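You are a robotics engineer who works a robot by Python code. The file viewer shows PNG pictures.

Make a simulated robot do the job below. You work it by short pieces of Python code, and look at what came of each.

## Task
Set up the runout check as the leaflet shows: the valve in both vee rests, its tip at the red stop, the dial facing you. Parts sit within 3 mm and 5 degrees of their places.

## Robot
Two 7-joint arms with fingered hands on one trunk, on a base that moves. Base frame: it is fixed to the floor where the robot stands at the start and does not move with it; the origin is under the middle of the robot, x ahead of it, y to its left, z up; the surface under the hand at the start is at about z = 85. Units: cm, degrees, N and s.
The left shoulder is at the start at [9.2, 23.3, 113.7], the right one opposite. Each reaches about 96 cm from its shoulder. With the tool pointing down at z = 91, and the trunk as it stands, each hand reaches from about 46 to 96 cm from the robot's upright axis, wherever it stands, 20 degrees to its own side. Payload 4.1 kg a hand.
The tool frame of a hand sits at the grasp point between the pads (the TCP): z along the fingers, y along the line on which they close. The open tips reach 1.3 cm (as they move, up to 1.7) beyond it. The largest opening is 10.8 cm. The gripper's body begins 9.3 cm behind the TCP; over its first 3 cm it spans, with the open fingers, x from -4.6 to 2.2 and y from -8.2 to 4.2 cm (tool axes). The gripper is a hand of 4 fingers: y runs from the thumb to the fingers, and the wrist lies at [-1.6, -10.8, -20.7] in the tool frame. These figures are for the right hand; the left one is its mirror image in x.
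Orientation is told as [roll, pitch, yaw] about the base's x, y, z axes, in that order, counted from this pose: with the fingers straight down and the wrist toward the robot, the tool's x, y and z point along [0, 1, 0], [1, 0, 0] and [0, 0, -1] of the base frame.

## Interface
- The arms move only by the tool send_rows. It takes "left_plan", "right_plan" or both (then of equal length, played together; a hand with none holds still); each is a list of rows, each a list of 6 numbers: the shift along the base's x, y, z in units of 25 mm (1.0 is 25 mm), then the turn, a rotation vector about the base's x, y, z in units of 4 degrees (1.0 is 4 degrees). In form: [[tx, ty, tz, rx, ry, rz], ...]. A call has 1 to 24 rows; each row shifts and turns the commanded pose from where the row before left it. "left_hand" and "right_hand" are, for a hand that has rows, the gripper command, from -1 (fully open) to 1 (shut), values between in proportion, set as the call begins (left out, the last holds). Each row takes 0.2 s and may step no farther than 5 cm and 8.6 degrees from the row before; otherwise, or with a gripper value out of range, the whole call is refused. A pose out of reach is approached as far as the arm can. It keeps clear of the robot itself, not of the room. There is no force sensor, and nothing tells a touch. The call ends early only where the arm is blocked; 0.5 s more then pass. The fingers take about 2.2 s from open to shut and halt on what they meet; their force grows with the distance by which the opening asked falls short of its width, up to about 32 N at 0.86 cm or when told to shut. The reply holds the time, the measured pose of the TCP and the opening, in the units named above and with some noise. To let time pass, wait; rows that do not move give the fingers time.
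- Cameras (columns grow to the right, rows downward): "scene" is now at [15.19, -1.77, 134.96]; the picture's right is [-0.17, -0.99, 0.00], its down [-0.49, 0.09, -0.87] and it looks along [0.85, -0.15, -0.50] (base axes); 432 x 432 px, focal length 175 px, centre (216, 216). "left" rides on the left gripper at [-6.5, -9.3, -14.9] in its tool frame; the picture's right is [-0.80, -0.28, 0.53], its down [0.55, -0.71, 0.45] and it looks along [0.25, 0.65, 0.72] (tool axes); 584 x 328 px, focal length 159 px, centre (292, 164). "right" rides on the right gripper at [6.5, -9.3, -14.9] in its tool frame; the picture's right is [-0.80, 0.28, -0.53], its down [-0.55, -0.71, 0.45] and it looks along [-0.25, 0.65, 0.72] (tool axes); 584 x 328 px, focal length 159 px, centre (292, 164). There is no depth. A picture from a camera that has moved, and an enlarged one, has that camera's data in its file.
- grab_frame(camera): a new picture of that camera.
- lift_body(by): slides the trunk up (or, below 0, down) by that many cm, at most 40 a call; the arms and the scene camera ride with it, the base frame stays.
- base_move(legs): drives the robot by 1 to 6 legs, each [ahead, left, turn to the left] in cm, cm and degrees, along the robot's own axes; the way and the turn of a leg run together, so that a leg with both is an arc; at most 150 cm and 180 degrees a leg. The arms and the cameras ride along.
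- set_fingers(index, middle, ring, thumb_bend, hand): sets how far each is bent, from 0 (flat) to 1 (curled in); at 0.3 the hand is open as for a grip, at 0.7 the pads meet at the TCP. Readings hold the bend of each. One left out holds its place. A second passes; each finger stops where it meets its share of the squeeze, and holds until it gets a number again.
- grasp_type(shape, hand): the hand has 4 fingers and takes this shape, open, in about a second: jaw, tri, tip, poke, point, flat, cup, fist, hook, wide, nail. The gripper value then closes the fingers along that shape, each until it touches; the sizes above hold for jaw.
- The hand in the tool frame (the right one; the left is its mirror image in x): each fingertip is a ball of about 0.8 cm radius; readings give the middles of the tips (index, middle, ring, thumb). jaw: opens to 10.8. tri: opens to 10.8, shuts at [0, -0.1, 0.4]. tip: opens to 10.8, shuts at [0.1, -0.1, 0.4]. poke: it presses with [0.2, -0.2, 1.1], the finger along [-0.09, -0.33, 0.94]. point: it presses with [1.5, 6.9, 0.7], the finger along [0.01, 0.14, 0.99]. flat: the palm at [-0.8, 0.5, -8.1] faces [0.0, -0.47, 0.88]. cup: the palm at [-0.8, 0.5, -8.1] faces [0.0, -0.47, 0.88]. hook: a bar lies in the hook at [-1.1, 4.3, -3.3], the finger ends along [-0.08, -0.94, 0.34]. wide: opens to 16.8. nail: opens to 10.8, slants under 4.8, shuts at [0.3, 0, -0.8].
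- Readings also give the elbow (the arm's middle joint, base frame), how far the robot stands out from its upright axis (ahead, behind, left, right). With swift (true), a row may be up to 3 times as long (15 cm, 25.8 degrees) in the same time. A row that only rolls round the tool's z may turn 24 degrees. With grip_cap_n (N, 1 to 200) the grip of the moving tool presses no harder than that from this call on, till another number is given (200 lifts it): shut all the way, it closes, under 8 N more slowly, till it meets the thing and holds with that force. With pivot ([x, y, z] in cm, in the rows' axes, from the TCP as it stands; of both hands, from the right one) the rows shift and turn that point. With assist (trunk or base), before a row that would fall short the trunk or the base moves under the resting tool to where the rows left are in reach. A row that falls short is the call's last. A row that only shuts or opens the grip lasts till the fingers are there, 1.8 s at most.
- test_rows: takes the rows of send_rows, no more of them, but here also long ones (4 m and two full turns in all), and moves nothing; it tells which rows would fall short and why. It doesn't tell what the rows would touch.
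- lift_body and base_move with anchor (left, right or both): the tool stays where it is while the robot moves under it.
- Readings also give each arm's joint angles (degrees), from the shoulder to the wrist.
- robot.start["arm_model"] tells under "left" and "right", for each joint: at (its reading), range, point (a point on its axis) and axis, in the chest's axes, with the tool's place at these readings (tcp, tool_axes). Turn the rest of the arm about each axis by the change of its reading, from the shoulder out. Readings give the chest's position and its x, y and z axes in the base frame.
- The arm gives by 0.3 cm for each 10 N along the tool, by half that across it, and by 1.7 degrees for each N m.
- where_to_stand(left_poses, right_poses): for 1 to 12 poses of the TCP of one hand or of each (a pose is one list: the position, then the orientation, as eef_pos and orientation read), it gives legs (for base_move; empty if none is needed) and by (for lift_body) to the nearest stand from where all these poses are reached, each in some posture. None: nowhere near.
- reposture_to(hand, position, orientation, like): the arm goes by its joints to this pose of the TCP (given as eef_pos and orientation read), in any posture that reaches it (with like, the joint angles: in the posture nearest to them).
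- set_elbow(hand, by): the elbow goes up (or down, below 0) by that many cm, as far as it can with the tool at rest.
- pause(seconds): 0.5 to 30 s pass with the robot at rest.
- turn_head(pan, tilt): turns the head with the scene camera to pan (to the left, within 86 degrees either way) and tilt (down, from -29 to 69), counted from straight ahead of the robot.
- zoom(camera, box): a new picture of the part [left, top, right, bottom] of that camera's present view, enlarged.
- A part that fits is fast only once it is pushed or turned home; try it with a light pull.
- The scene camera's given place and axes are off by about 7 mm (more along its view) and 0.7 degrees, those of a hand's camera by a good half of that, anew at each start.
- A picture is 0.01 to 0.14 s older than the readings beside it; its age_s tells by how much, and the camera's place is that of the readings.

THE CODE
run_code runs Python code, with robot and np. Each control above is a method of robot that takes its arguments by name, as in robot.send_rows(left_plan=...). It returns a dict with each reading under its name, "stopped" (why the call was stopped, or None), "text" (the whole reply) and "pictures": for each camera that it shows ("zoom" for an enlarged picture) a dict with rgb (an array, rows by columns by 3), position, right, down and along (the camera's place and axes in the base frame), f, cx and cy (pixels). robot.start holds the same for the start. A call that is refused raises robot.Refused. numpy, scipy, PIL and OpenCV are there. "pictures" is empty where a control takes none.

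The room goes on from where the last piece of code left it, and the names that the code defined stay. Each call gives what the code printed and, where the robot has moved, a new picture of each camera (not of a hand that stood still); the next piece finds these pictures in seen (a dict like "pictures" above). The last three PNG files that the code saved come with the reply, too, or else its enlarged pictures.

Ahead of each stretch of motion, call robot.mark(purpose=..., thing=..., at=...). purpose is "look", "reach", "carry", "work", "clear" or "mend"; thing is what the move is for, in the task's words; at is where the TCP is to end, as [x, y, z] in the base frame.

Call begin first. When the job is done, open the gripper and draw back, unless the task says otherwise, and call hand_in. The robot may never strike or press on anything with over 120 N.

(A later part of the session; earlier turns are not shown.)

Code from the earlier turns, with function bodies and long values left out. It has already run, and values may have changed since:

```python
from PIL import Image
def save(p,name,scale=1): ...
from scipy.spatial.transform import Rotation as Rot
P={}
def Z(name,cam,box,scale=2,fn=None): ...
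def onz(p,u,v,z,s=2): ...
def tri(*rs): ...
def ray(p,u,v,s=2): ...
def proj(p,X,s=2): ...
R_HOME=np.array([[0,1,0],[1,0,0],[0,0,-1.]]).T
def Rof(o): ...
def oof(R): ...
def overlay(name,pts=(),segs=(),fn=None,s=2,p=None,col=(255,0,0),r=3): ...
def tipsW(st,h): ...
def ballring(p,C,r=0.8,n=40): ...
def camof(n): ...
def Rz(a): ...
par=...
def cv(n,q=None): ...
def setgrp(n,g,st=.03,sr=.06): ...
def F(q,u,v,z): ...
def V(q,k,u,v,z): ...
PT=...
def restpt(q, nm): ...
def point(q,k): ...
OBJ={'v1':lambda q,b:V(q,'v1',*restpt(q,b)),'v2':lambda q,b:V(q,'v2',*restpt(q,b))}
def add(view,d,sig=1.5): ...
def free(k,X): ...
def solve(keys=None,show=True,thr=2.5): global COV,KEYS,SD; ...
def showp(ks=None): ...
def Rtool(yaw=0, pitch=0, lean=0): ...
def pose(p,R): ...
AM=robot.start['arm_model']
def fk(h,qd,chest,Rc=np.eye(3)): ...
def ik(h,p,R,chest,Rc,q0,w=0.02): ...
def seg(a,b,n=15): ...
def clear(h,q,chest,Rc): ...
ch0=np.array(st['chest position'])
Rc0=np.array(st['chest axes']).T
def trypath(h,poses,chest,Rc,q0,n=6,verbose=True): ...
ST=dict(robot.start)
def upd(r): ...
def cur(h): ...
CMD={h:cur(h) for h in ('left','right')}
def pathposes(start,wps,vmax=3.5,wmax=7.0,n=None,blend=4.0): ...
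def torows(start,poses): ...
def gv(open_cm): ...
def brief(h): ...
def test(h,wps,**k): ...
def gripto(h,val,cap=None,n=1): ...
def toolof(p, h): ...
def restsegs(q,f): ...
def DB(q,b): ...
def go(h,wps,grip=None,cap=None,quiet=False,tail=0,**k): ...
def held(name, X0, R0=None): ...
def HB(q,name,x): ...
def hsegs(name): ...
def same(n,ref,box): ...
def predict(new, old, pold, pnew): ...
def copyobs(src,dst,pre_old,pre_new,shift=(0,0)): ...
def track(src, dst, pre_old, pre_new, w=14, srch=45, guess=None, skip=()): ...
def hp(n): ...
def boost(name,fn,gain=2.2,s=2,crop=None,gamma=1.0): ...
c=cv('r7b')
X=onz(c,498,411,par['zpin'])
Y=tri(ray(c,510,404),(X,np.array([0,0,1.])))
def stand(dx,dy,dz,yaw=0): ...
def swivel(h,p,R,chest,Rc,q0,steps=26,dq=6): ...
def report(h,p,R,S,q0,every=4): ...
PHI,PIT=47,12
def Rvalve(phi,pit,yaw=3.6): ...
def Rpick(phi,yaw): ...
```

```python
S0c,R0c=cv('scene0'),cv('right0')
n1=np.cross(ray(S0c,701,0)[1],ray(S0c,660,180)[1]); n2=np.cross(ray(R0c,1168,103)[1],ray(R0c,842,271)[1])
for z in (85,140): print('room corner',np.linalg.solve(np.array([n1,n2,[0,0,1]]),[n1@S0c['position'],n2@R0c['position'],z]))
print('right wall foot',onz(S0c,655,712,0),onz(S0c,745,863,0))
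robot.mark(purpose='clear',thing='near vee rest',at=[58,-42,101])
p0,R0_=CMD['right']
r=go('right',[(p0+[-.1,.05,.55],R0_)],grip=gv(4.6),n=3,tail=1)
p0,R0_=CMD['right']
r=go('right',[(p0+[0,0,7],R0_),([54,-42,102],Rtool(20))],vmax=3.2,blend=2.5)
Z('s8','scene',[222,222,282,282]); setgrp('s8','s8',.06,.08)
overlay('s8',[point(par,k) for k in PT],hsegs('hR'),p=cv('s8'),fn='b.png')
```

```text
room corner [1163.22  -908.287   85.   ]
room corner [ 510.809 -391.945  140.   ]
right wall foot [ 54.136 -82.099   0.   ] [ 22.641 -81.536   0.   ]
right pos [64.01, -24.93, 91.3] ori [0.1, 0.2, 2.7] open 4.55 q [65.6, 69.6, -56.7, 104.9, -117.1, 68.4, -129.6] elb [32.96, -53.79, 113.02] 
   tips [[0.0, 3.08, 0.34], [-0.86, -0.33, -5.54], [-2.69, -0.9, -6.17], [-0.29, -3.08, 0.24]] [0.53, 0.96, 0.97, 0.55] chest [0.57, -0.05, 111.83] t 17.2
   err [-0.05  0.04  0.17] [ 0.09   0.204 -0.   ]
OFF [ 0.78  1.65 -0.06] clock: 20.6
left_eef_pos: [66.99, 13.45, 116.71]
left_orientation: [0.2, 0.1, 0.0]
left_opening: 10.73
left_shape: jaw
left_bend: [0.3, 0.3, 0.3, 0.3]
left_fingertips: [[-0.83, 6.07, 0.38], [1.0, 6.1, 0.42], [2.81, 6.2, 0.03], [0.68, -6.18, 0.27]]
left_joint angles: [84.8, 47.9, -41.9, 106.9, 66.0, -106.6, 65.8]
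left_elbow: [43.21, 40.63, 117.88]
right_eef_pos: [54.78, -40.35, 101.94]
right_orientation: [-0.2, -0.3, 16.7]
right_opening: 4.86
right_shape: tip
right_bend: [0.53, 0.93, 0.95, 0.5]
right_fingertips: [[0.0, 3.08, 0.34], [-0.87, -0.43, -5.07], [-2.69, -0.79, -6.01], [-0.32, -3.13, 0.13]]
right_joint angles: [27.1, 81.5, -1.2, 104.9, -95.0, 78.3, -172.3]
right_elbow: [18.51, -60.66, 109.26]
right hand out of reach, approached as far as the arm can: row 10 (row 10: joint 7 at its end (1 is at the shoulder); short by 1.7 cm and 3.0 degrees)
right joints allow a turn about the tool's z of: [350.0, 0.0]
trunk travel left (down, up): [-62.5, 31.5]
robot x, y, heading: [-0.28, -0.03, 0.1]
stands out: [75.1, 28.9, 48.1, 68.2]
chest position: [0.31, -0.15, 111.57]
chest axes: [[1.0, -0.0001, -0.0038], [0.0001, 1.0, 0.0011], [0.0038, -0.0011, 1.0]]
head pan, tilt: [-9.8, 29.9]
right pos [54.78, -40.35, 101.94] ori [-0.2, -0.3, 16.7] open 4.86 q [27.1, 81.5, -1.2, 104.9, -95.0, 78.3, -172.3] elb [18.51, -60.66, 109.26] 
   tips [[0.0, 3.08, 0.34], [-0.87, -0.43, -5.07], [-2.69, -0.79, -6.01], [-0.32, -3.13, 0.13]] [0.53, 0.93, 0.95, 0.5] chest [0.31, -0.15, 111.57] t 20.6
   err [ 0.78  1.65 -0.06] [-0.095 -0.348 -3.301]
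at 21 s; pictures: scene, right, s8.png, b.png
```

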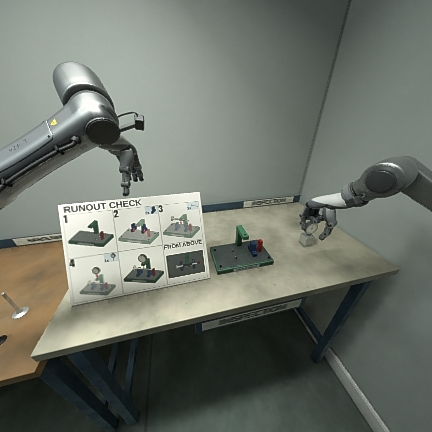

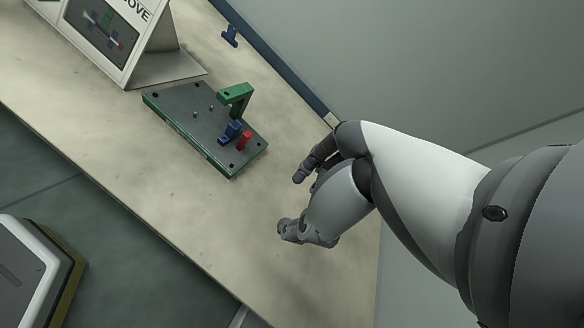

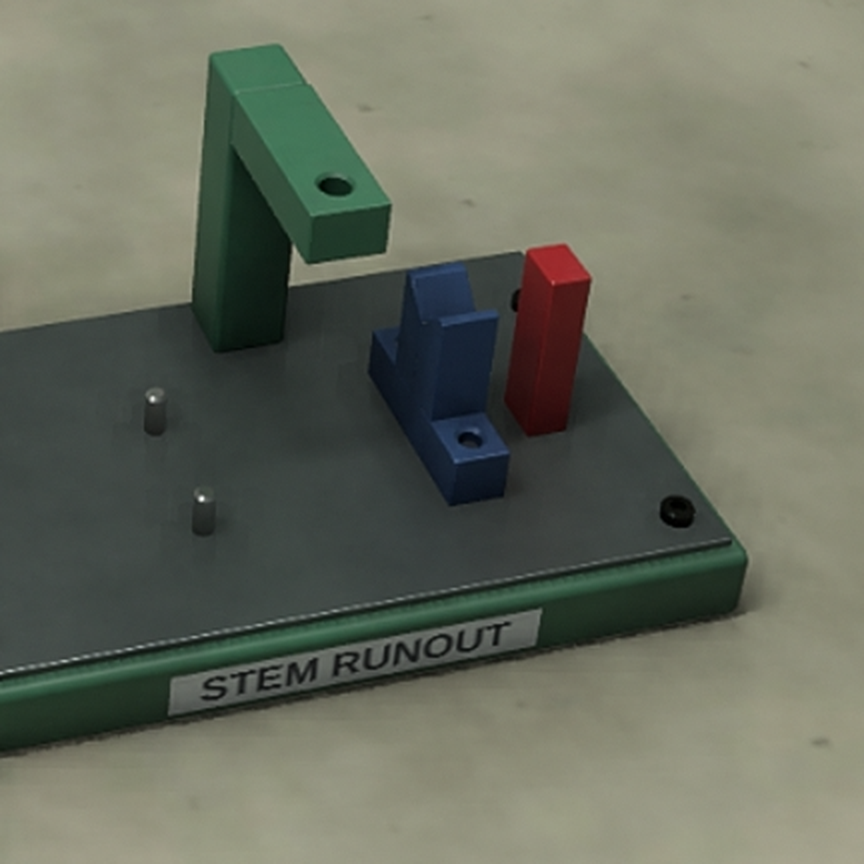

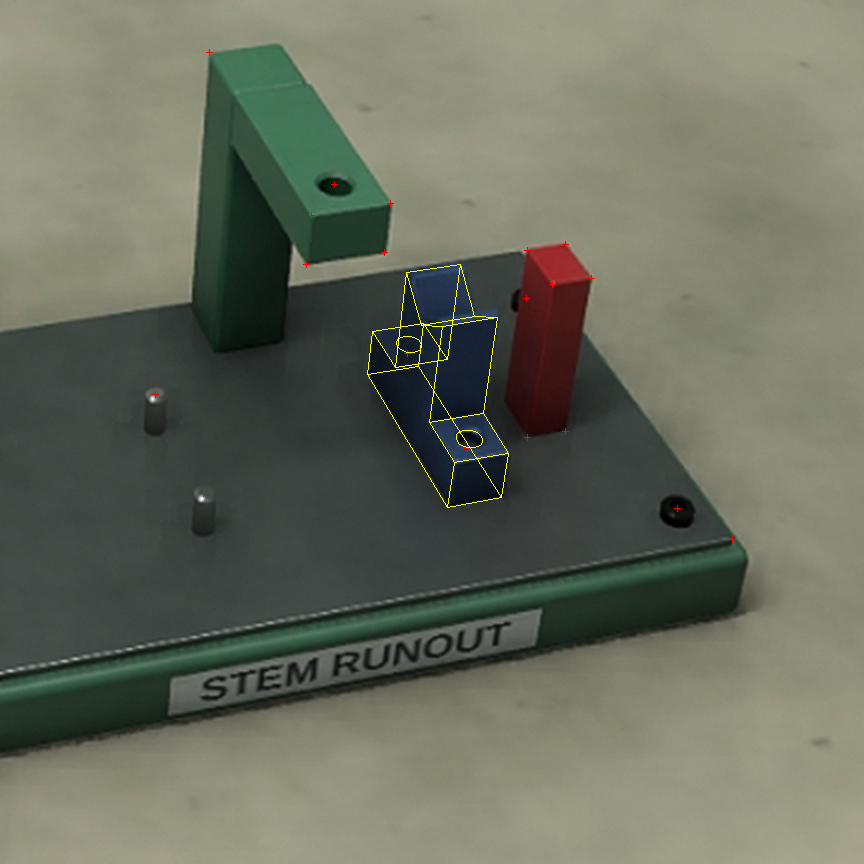

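```python
Z('r8','right',[170,70,280,175]); setgrp('r8','r8',.06,.1)
Z('r8v2','right',[195,15,265,55]); setgrp('r8v2','r8')
robot.mark(purpose='reach',thing='far vee rest',at=[93.4,6.3,88.8])
r=upd(robot.lift_body(by=30)); print(r['text'])
r=upd(robot.base_move(legs=[[24,0,0]])); print(r['text'])
for h in CMD: CMD[h]=cur(h)
```

```text
clock: 24.9
left_eef_pos: [67.01, 13.33, 146.65]
left_orientation: [0.2, 0.2, 0.0]
left_opening: 10.73
left_shape: jaw
left_bend: [0.3, 0.3, 0.3, 0.3]
left_fingertips: [[-0.83, 6.07, 0.38], [1.0, 6.1, 0.42], [2.81, 6.2, 0.03], [0.68, -6.18, 0.27]]
left_joint angles: [84.5, 47.8, -41.9, 107.2, 65.8, -106.6, 66.0]
left_elbow: [43.36, 40.42, 148.06]
right_eef_pos: [54.81, -40.37, 131.84]
right_orientation: [-0.2, -0.2, 16.7]
right_opening: 4.86
right_shape: tip
right_bend: [0.53, 0.93, 0.95, 0.5]
right_fingertips: [[0.0, 3.08, 0.34], [-0.87, -0.43, -5.07], [-2.69, -0.79, -6.01], [-0.32, -3.13, 0.13]]
right_joint angles: [26.6, 81.0, -0.8, 105.2, -95.4, 78.5, -172.3]
right_elbow: [18.6, -60.88, 139.07]
trunk travel left (down, up): [-92.5, 1.5]
robot x, y, heading: [-0.28, -0.03, 0.1]
stands out: [75.2, 28.9, 48.1, 68.3]
chest position: [0.48, -0.26, 141.81]
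chest axes: [[1.0, 0.0, -0.0042], [0.0, 1.0, 0.0014], [0.0042, -0.0014, 1.0]]
head pan, tilt: [-9.8, 29.9]
clock: 27.2
left_eef_pos: [90.76, 13.51, 146.76]
left_orientation: [0.2, 0.0, 0.1]
left_opening: 10.73
left_shape: jaw
left_bend: [0.3, 0.3, 0.3, 0.3]
left_fingertips: [[-0.83, 6.07, 0.38], [1.0, 6.1, 0.42], [2.81, 6.2, 0.03], [0.68, -6.18, 0.27]]
left_joint angles: [84.5, 47.9, -41.8, 107.4, 65.9, -106.8, 66.1]
left_elbow: [67.65, 40.47, 148.12]
right_eef_pos: [78.75, -40.31, 132.0]
right_orientation: [-0.2, -0.3, 16.8]
right_opening: 4.86
right_shape: tip
right_bend: [0.53, 0.93, 0.95, 0.5]
right_fingertips: [[0.0, 3.08, 0.34], [-0.87, -0.43, -5.07], [-2.69, -0.79, -6.01], [-0.32, -3.13, 0.13]]
right_joint angles: [26.5, 81.2, -0.6, 105.3, -95.3, 78.5, -172.2]
right_elbow: [42.36, -60.79, 139.18]
trunk travel left (down, up): [-92.5, 1.5]
robot x, y, heading: [24.26, 0.25, 0.1]
stands out: [74.8, 28.9, 48.1, 68.3]
chest position: [24.51, -0.18, 141.78]
chest axes: [[1.0, 0.0014, -0.0025], [-0.0014, 1.0, 0.0013], [0.0025, -0.0013, 1.0]]
head pan, tilt: [-9.8, 29.9]
at 27 s; pictures: scene, right, left, r8.png, r8v2.png
```

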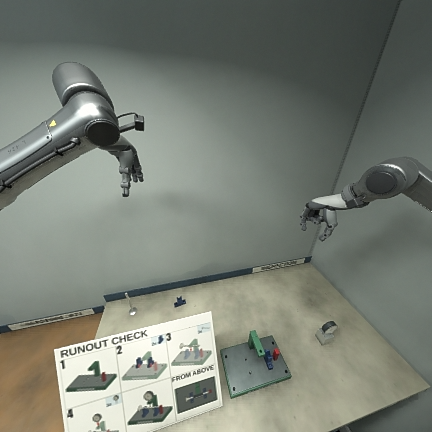

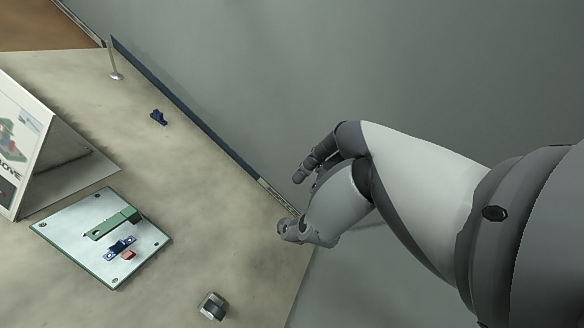

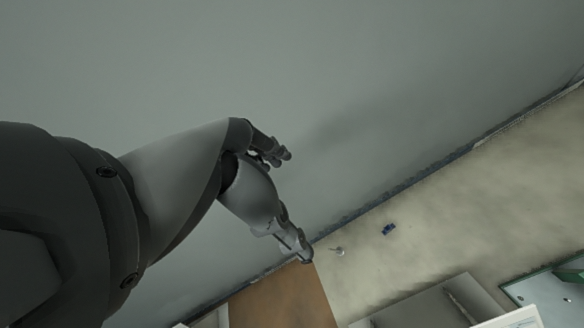

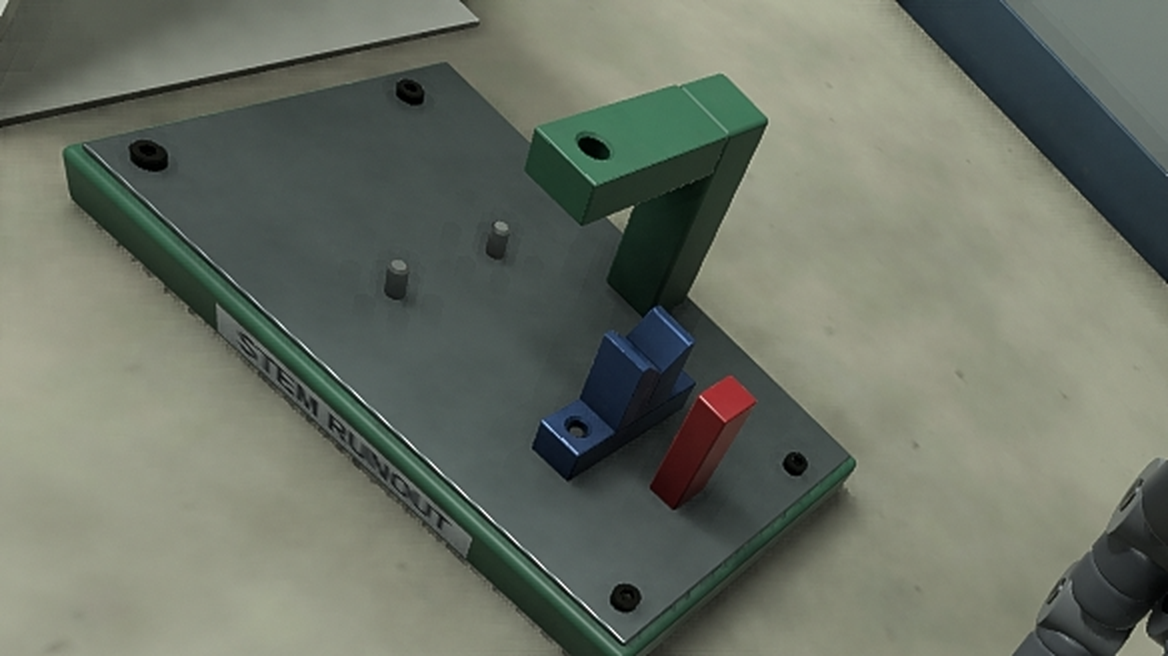

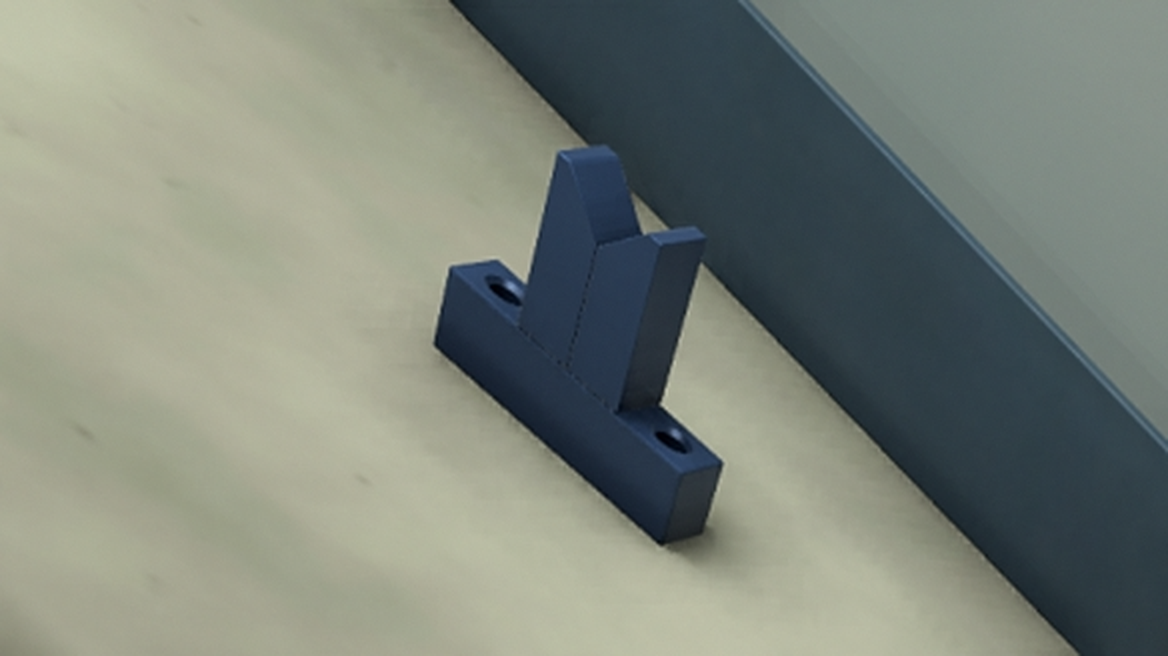

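```python
add('r8',{'pinLF':(398,265),'pinLB':(501,226),'hole':(593,146),'scrLF':(148,151),'scrLB':(410,88),'scrRF':(627,595),'scrRB':(796,461),'armTLF':(534,128),'armTRF':(594,187),'armBLF':(525,170),'armBRF':(582,226),'plLF':(83,144),'plRF':(623,642),'stopTLF':(699,395),'stopTRF':(724,422),'stopTRB':(757,401),'stopTLB':(731,375),'stopBLF':(650,487),'stopBRF':(673,509),'postTLB':(722,72)},1.8)
add('r8v2',{'v2:b--':(433,345),'v2:b+-':(663,545),'v2:b++':(704,533),'v2:f--':(450,267),'v2:f-+':(497,259),'v2:f+-':(679,475),'v2:f++':(723,462),'v2:h-':(505,290),'v2:h+':(673,440),'v2:s--':(520,326),'v2:s+-':(618,411),'v2:s++':(660,404),'v2:t--':(557,152),'v2:t+-':(660,245),'v2:t++':(706,235),'v2:v-':(597,246)},2.5)
solve(); showp(['v2x','v2y','v2a','zt','fx','fy','fyaw','zp'])
Z('s9f','scene',[218,325,295,402]); Z('r9f','right',[20,180,180,295]); Z('r9v','right',[80,30,190,130])
for n in ['s9f','r9f','r9v']: setgrp(n,n[:2],.15,.12)
overlay('s9f',[point(par,k) for k in PT],p=cv('s9f'),r=5); overlay('r9f',[point(par,k) for k in PT],p=cv('r9f'),r=5)
overlay('r9v',[point(par,'v2:'+k) for k in ['b--','b+-','h+','t++']],p=cv('r9v'),r=4)
```

```text
rms 0.5411788816517954
v2x=93.33(0.16) v2y=6.07(0.12) v2a=-77.66(0.40) zt=85.06(0.12) fx=63.91(0.07) fy=-21.42(0.05) fyaw=3.48(0.15) zp=87.47(0.11)
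at 27 s; pictures: s9f.png, r9f.png, r9v.png
```

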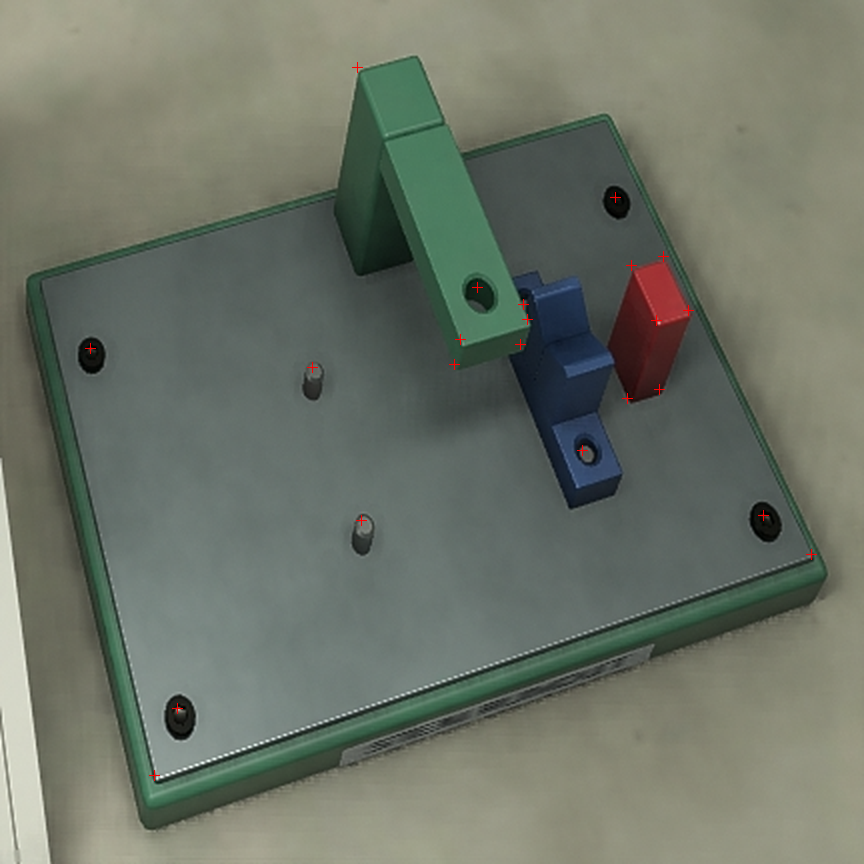

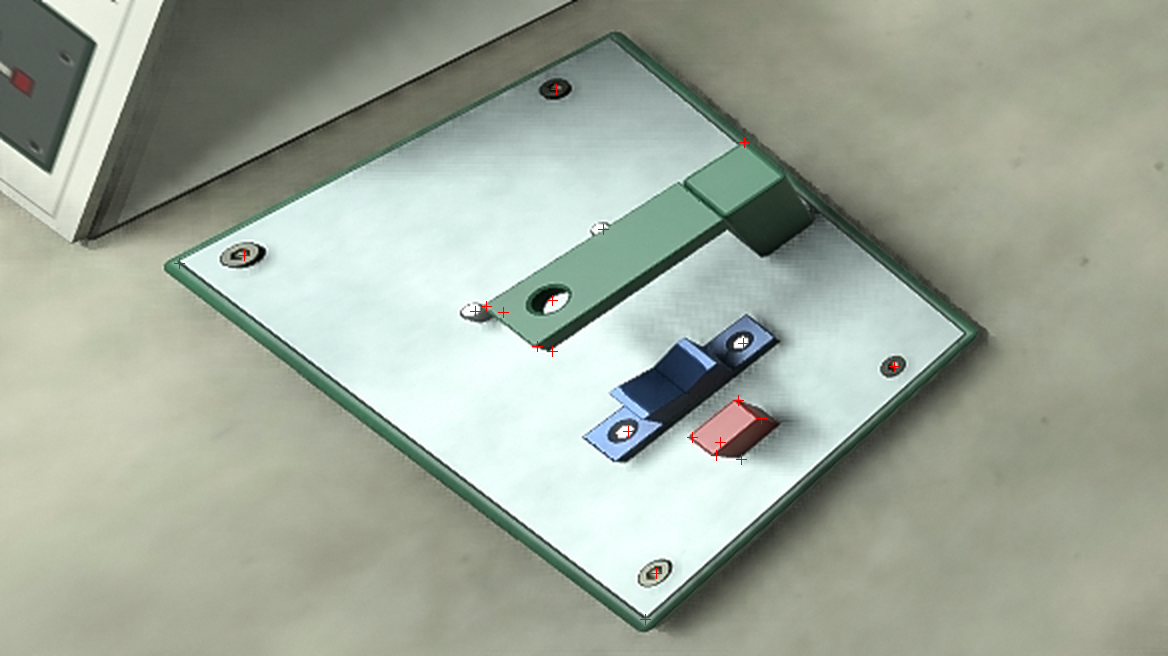

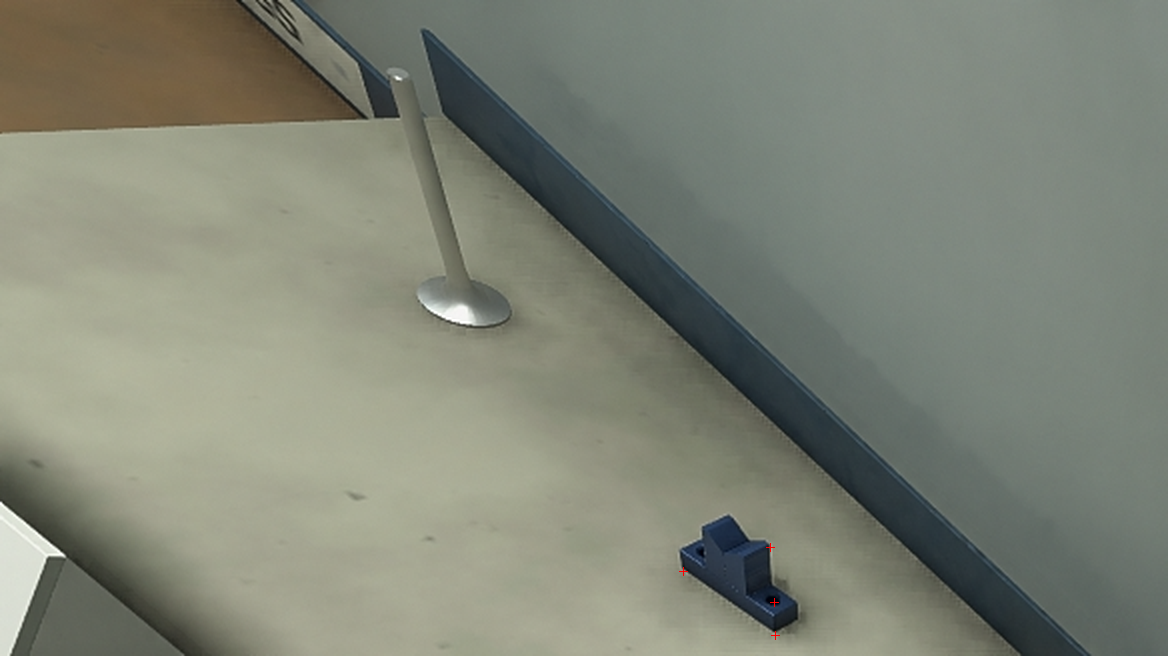

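```python
add('s9f',{'pinLF':(364,523),'pinLB':(314,370),'hole':(480,293),'scrLF':(180,714),'scrLB':(91,352),'scrRF':(767,519),'scrRB':(617,200),'armTLF':(463,345),'armTRF':(530,327),'armBLF':(457,367),'armBRF':(523,349),'plLF':(156,780),'plRF':(814,558),'stopTLF':(659,323),'stopTRF':(691,314),'stopTRB':(666,260),'stopTLB':(635,268),'stopBLF':(631,403),'stopBRF':(661,393),'postTLB':(360,70)},1.8)
add('r9f',{'hole':(549,299),'scrLF':(241,254),'scrLB':(554,88),'scrRF':(654,572),'scrRB':(892,365),'plLF':(180,263),'plRF':(645,618),'armTRF':(535,345),'stopTLF':(691,436),'stopTRF':(715,455),'stopTLB':(737,399),'postTLB':(742,142)},1.8)
add('r9v',{'v2:b--':(680,568),'v2:b+-':(775,632),'v2:b++':(797,621),'v2:f--':(680,549),'v2:f++':(798,603),'v2:h+':(773,600),'v2:t++':(769,544),'v2:t-+':(727,514)},2)
Z('s9v','scene',[118,268,190,340]); Z('l9v','left',[315,205,413,260]); Z('l9f','left',[484,250,584,328])
setgrp('s9v','s9'); setgrp('l9v','l9',.15,.12); setgrp('l9f','l9')
solve(); showp(['v2x','v2y','v2a','zt','fx','fy','fyaw','zp'])
overlay('l9f',[point(par,k) for k in PT],p=cv('l9f'),r=4)
```

```text
rms 0.53582089186669
v2x=93.32(0.14) v2y=6.08(0.11) v2a=-77.63(0.38) zt=85.08(0.11) fx=63.90(0.06) fy=-21.41(0.05) fyaw=3.49(0.13) zp=87.48(0.10)
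at 27 s; pictures: s9v.png, l9v.png, l9f.png
```

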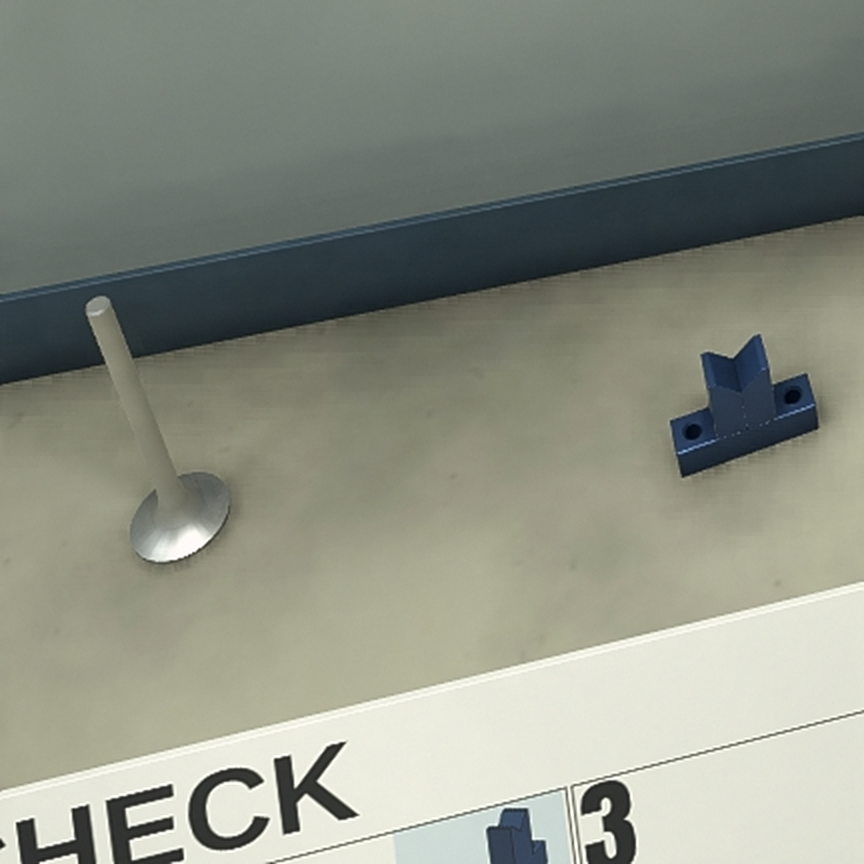

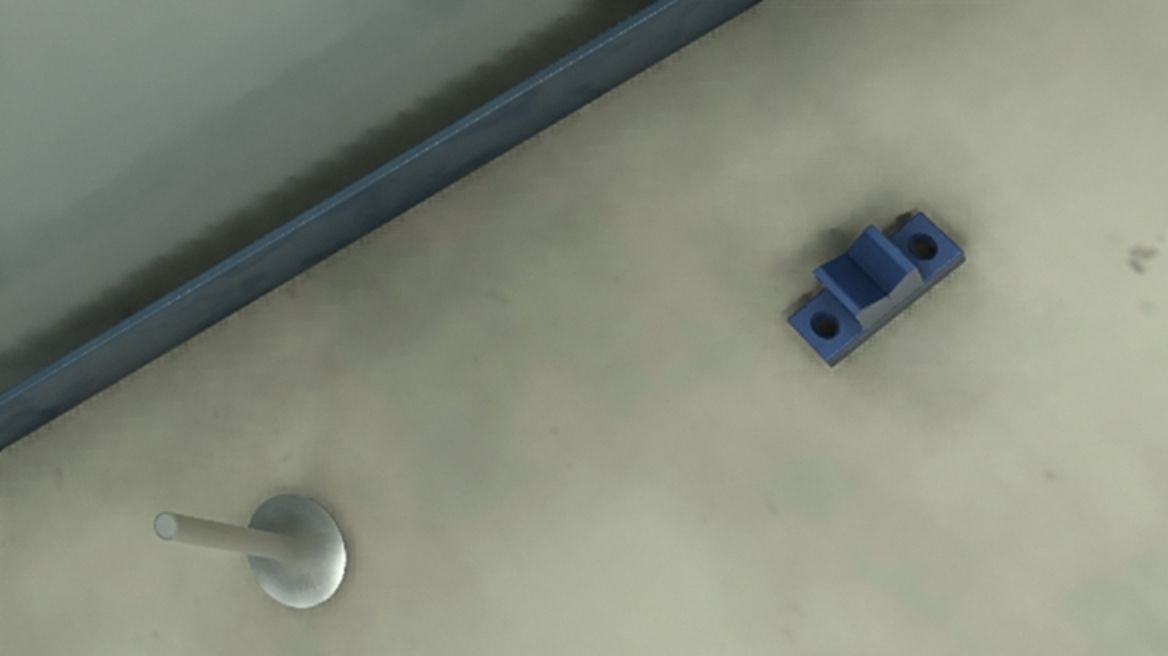

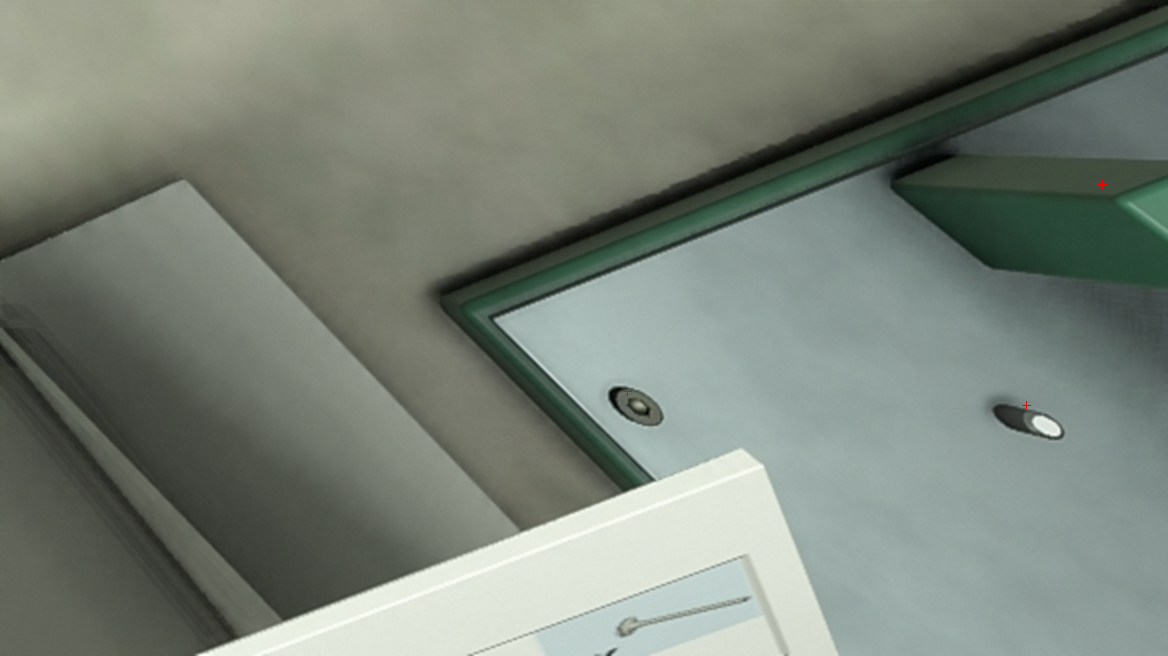

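```python
add('l9f',{'pinLB':(1046,426),'scrLB':(639,408),'postTLB':(1118,197)},3)
add('l9v',{'v2:h-':(825,324),'v2:h+':(923,246),'v2:f-+':(787,320),'v2:f--':(830,364),'v2:f++':(918,211),'v2:f+-':(964,253),'v2:t-+':(813,273),'v2:t++':(871,224)},2)
add('s9v',{'v2:h-':(693,431),'v2:h+':(793,396),'v2:f-+':(670,422),'v2:f--':(677,454),'v2:f++':(807,374),'v2:f+-':(815,403),'v2:b--':(683,477),'v2:b+-':(818,427),'v2:t-+':(700,353),'v2:t++':(759,333)},2)
par.update(vx=93.6,vy=27.8,vl=12.5)
OBJ['va']=lambda q,b:np.array([q['vx'],q['vy'],q['zt']+(q['vl'] if b=='tip' else .2)])
add('l9v',{'va:tip':(166,526),'va:head':(297,551)},2); add('s9v',{'va:tip':(98,304),'va:head':(180,517)},2); add('r9v',{'va:tip':(398,73),'va:head':(464,301)},2)
add('r_valve',{'va:tip':(415,64)},2); add('l_valve',{'va:head':(606,433)},3)
solve(); showp(['v2x','v2y','v2a','vx','vy','vl','zt','fx','fy','fyaw','zp']); showp([k for k in par if k.startswith('left') or k.startswith('gl9') or k.startswith('gr9')])
c=cv('l9v'); print('head dia',np.linalg.norm(onz(c,293,494,85.25)-onz(c,301,608,85.25)),'stem',np.linalg.norm(onz(c,166,512,97.4)-onz(c,165,540,97.4)))
def nowstand(): return np.array(ST['chest position']),np.array(ST['chest axes']).T
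A_=[par['v2x'],par['v2y']]; ya=par['v2a']
trypath('left',[(A_+[112],Rtool(ya)),(A_+[94],Rtool(ya)),(A_+[88.8],Rtool(ya))],*nowstand(),ST['left_joint angles'])
r=test('left',[(A_+[112],Rtool(ya)),(A_+[88.8],Rtool(ya))])
```

```text
rms 0.5377983831404604
v2x=93.36(0.12) v2y=6.11(0.10) v2a=-77.43(0.29) vx=93.65(0.16) vy=27.82(0.13) vl=12.97(0.07) zt=85.07(0.11) fx=63.90(0.06) fy=-21.42(0.05) fyaw=3.45(0.12) zp=87.49(0.10)
leftt0=-0.07(0.14) leftr0=0.15(0.13) leftt1=0.07(0.14) leftr1=-0.06(0.14) leftt2=-0.18(0.11) leftr2=-0.39(0.14) gr9t0=0.04(0.09) gr9r0=-0.05(0.08) gr9t1=-0.03(0.09) gr9r1=0.06(0.08) gr9t2=-0.01(0.09) gr9r2=-0.03(0.06) gl9t0=0.04(0.11) gl9r0=0.01(0.09) gl9t1=-0.02(0.12) gl9r1=-0.12(0.10) gl9t2=-0.02(0.10) gl9r2=0.04(0.08)
head dia 3.5998797268385077 stem 0.7838085942895593
[ 93.361   6.115 112.   ] err 0.0/0.0 [ 58.  35. -48.  87.  82. -68. -25.] elb [ 66.  38. 129.] wr [ 93.  17. 133.] {'upper': np.float64(17.4), 'fore': np.float64(17.4), 'hand': np.float64(26.1), 'cam': 21.5}
[93.361  6.115 94.   ] err 0.0/0.0 [ 50.  26. -53.  69.  78. -56. -41.] elb [ 63.  34. 122.] wr [ 93.  17. 115.] {'upper': np.float64(11.1), 'fore': np.float64(8.2), 'hand': np.float64(22.9), 'cam': 14.6}
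[93.361  6.115 88.8  ] err 0.0/0.0 [ 49.  21. -53.  59.  80. -53. -49.] elb [ 63.  31. 120.] wr [ 93.  17. 110.] {'upper': np.float64(10.1), 'fore': np.float64(5.8), 'hand': np.float64(22.0), 'cam': 13.8}
19 every row is in reach
left fingertips at the last pose, as now bent (base frame): [[93.9, 0.0, 88.5], [95.8, 0.5, 88.5], [97.6, 0.7, 88.9], [92.8, 12.3, 88.7]]
at 27 s; pictures: scene
```

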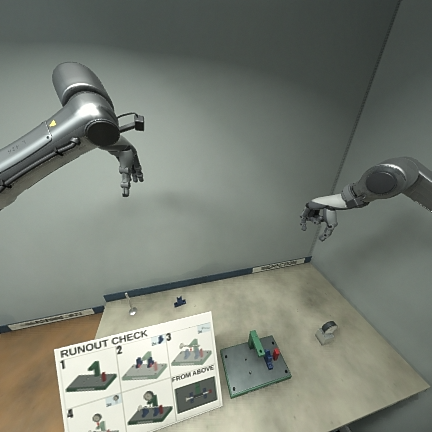

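```python
robot.mark(purpose='reach',thing='far vee rest',at=A_+[88.9])
upd(robot.grasp_type(shape='tip',hand='left'))
r=go('left',[(A_+[110],Rtool(ya))],grip=gv(5.5),vmax=4)
def clr(h): print({k:round(float(v),1) for k,v in clear(h,ST[h+'_joint angles'],*nowstand()).items()})
clr('left')
```

```text
left pos [93.67, 6.05, 109.99] ori [0.0, 0.2, -77.7] open 5.65 q [58.9, 36.6, -52.0, 87.6, 83.1, -64.0, -25.9] elb [65.54, 38.66, 129.09] 
   tips [[0.06, 3.53, 0.4], [0.84, -0.47, -5.14], [2.78, -0.73, -5.9], [0.3, -3.55, 0.27]] [0.49, 0.93, 0.95, 0.48] chest [24.69, -0.28, 141.74] t 31.3
   err [ 0.309 -0.065 -0.01 ] [ 0.195  0.043 -0.268]
{'upper': 17.8, 'fore': 17.6, 'hand': 25.4, 'cam': 20.1}
at 31 s; pictures: scene, left
```

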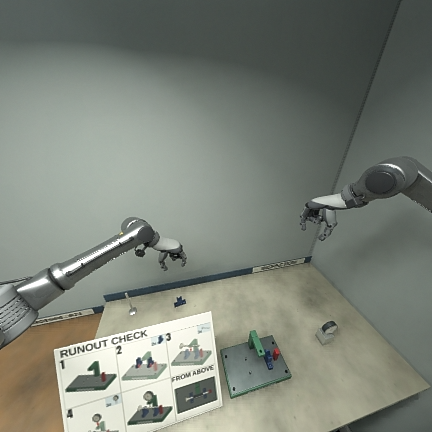

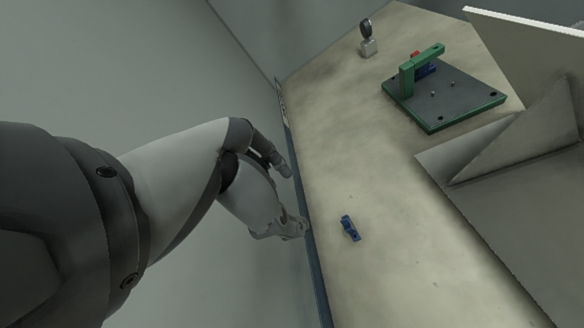

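```python
S=nowstand()
L=swivel('left',CMD['left'][0],CMD['left'][1],*S,ST['left_joint angles'])
for q in L[::3]:
    J=fk('left',q,*S)[2]
    if J[3][2]<129 or J[3][1]<30: continue
    print('start',np.round(q),np.round(J[3]))
    trypath('left',[(A_+[88.8],Rtool(ya))],*S,q)
Z('l10f','left',[345,10,515,140]); Z('l10v','left',[315,205,385,250]); setgrp('l10f','l10',.06,.1); setgrp('l10v','l10')
overlay('l10f',[point(par,k) for k in PT],p=cv('l10f'),r=4)
```

```text
start [ 101.   35. -120.   78.  162.  -27.  -64.] [ 70.  30. 153.]
[93.361  6.115 88.8  ] err 0.0/0.0 [  76.   22. -111.   52.  155.  -29.  -75.] elb [ 70.  27. 133.] wr [ 93.  17. 109.] {'upper': np.float64(21.5), 'fore': np.float64(15.5), 'hand': np.float64(22.0), 'cam': 13.8}
start [  99.   37. -116.   80.  152.  -27.  -56.] [ 70.  32. 152.]
[93.361  6.115 88.8  ] err 0.0/0.0 [  74.   24. -106.   54.  145.  -29.  -69.] elb [ 70.  28. 132.] wr [ 93.  17. 109.] {'upper': np.float64(20.7), 'fore': np.float64(15.0), 'hand': np.float64(22.0), 'cam': 13.8}
start [  95.   40. -110.   83.  138.  -28.  -47.] [ 70.  34. 150.]
[93.361  6.115 88.8  ] err 0.0/0.0 [  71.   25. -100.   56.  133.  -29.  -62.] elb [ 69.  29. 131.] wr [ 93.  17. 110.] {'upper': np.float64(19.5), 'fore': np.float64(14.4), 'hand': np.float64(22.0), 'cam': 13.8}
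start [  90.   42. -102.   85.  126.  -30.  -39.] [ 69.  36. 147.]
[93.361  6.115 88.8  ] err 0.0/0.0 [ 68.  26. -94.  58. 123. -31. -57.] elb [ 69.  31. 130.] wr [ 93.  17. 110.] {'upper': np.float64(18.1), 'fore': np.float64(13.6), 'hand': np.float64(22.0), 'cam': 13.8}
start [ 84.  43. -93.  86. 114. -35. -32.] [ 69.  38. 144.]
[93.361  6.115 88.8  ] err 0.0/0.0 [ 65.  27. -88.  59. 114. -34. -53.] elb [ 68.  31. 128.] wr [ 93.  17. 110.] {'upper': np.float64(16.6), 'fore': np.float64(12.4), 'hand': np.float64(22.0), 'cam': 13.8}
start [ 77.  44. -83.  87. 104. -42. -28.] [ 68.  39. 141.]
[93.361  6.115 88.8  ] err 0.0/0.0 [ 61.  27. -81.  60. 105. -37. -50.] elb [ 67.  32. 127.] wr [ 93.  17. 110.] {'upper': np.float64(14.9), 'fore': np.float64(11.2), 'hand': np.float64(22.0), 'cam': 13.8}
start [ 70.  42. -71.  87.  96. -50. -26.] [ 67.  40. 136.]
[93.361  6.115 88.8  ] err 0.0/0.0 [ 57.  26. -72.  61.  97. -42. -48.] elb [ 66.  32. 124.] wr [ 93.  17. 110.] {'upper': np.float64(13.0), 'fore': np.float64(9.5), 'hand': np.float64(22.0), 'cam': 13.8}
start [ 63.  39. -60.  87.  88. -58. -25.] [ 66.  39. 132.]
[93.361  6.115 88.8  ] err 0.0/0.0 [ 53.  24. -63.  61.  88. -47. -48.] elb [ 64.  32. 122.] wr [ 93.  17. 110.] {'upper': np.float64(11.2), 'fore': np.float64(7.6), 'hand': np.float64(22.0), 'cam': 13.8}
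at 31 s; pictures: l10v.png, l10f.png
```

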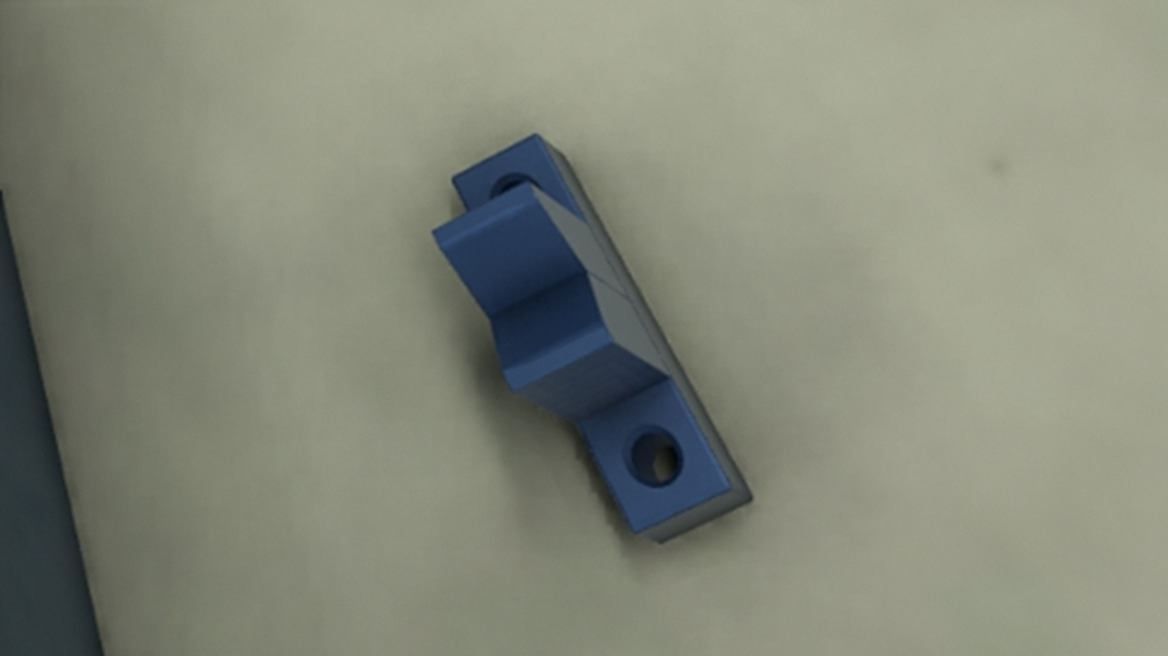

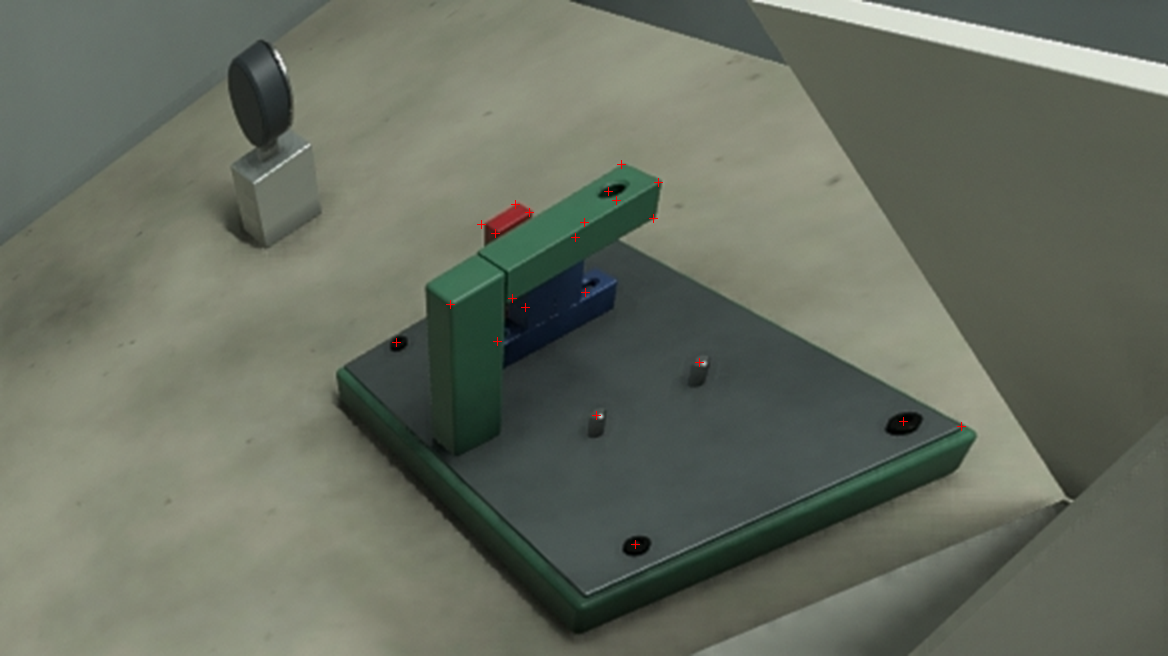

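```python
add('l10f',{'pinLF':(702,360),'pinLB':(599,414),'hole':(613,190),'scrLF':(905,420),'scrLB':(637,543),'scrRB':(398,341),'armTLF':(661,182),'armTRF':(625,164),'armBLF':(657,217),'plLF':(963,427),'postTLB':(452,304),'stopTRF':(519,203),'stopTRB':(484,224)},2)
add('l10v',{'v2:h-':(654,457),'v2:f-+':(634,533),'v2:f--':(730,488),'v2:b--':(753,498),'v2:b-+':(659,543),'v2:f++':(451,178),'v2:f+-':(538,133),'v2:t++':(431,233),'v2:t+-':(529,183),'v2:t-+':(512,392),'v2:t--':(612,343),'v2:s--':(669,377),'v2:s-+':(579,422),'v2:v-':(587,272),'v2:v+':(491,318)},2.5)
solve(); showp(['v2x','v2y','v2a','vx','vy','vl','zt','H','hv','tl','W'])
A_=[par['v2x'],par['v2y']]; ya=par['v2a']
upd(robot.set_elbow(hand='left',by=15)); brief('left'); clr('left')
r=go('left',[(A_+[98],Rtool(ya))],vmax=3.5); clr('left')
if clear('left',ST['left_joint angles'],*nowstand())['fore']>14:
    r=go('left',[(A_+[90.8],Rtool(ya))],vmax=2.5,tail=1); clr('left')
Z('l11v','left',[249,165,329,250]); setgrp('l11v','l11',.06,.1)
overlay('l11v',[point(par,'v2:'+k) for k in ['b-+','b--','f-+','f--','h-','h+','s--','t-+','t--','t++','f+-','b+-']],[ballring(cv('l11v'),c) for c in tipsW(ST,'left')[[0,3]]],p=cv('l11v'),r=5)
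```

```text
rms 0.5328760368379344
v2x=93.30(0.09) v2y=6.13(0.08) v2a=-77.61(0.22) vx=93.57(0.11) vy=27.82(0.10) vl=12.97(0.07) zt=85.09(0.10) H=4.83(0.02) hv=3.95(0.03) tl=1.17(0.01) W=0.77(0.00)
left pos [93.68, 6.07, 110.01] ori [-0.2, 0.1, -77.5] open 5.65 q [85.2, 43.6, -94.3, 86.9, 114.9, -34.6, -32.0] elb [68.7, 38.07, 145.01] 
   tips [[0.06, 3.53, 0.4], [0.84, -0.47, -5.14], [2.78, -0.73, -5.9], [0.3, -3.55, 0.27]] [0.49, 0.93, 0.95, 0.48] chest [24.74, -0.34, 141.76] t 32.8
{'upper': 33.0, 'fore': 28.3, 'hand': 25.4, 'cam': 20.1}
left pos [93.65, 6.22, 98.02] ori [-0.2, 0.2, -77.5] open 5.65 q [74.5, 36.0, -94.1, 76.0, 113.1, -30.8, -40.2] elb [68.97, 35.39, 136.61] 
   tips [[0.06, 3.53, 0.4], [0.84, -0.47, -5.14], [2.78, -0.73, -5.9], [0.3, -3.55, 0.27]] [0.49, 0.93, 0.95, 0.48] chest [24.84, -0.31, 141.95] t 34.7
   err [0.347 0.092 0.02 ] [0.152 0.238 0.114]
{'upper': 24.8, 'fore': 20.0, 'hand': 23.6, 'cam': 15.3}
left pos [93.46, 6.11, 91.02] ori [-0.3, 0.1, -77.6] open 5.65 q [67.0, 29.6, -90.3, 64.7, 113.6, -32.1, -49.1] elb [68.03, 33.03, 130.86] 
   tips [[0.06, 3.53, 0.4], [0.84, -0.47, -5.14], [2.78, -0.73, -5.9], [0.3, -3.55, 0.27]] [0.49, 0.93, 0.95, 0.48] chest [24.83, -0.34, 142.0] t 35.9
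   err [ 0.157 -0.018  0.22 ] [0.033 0.314 0.014]
{'upper': 18.8, 'fore': 14.5, 'hand': 22.4, 'cam': 14.1}
at 36 s; pictures: scene, left, l11v.png
```

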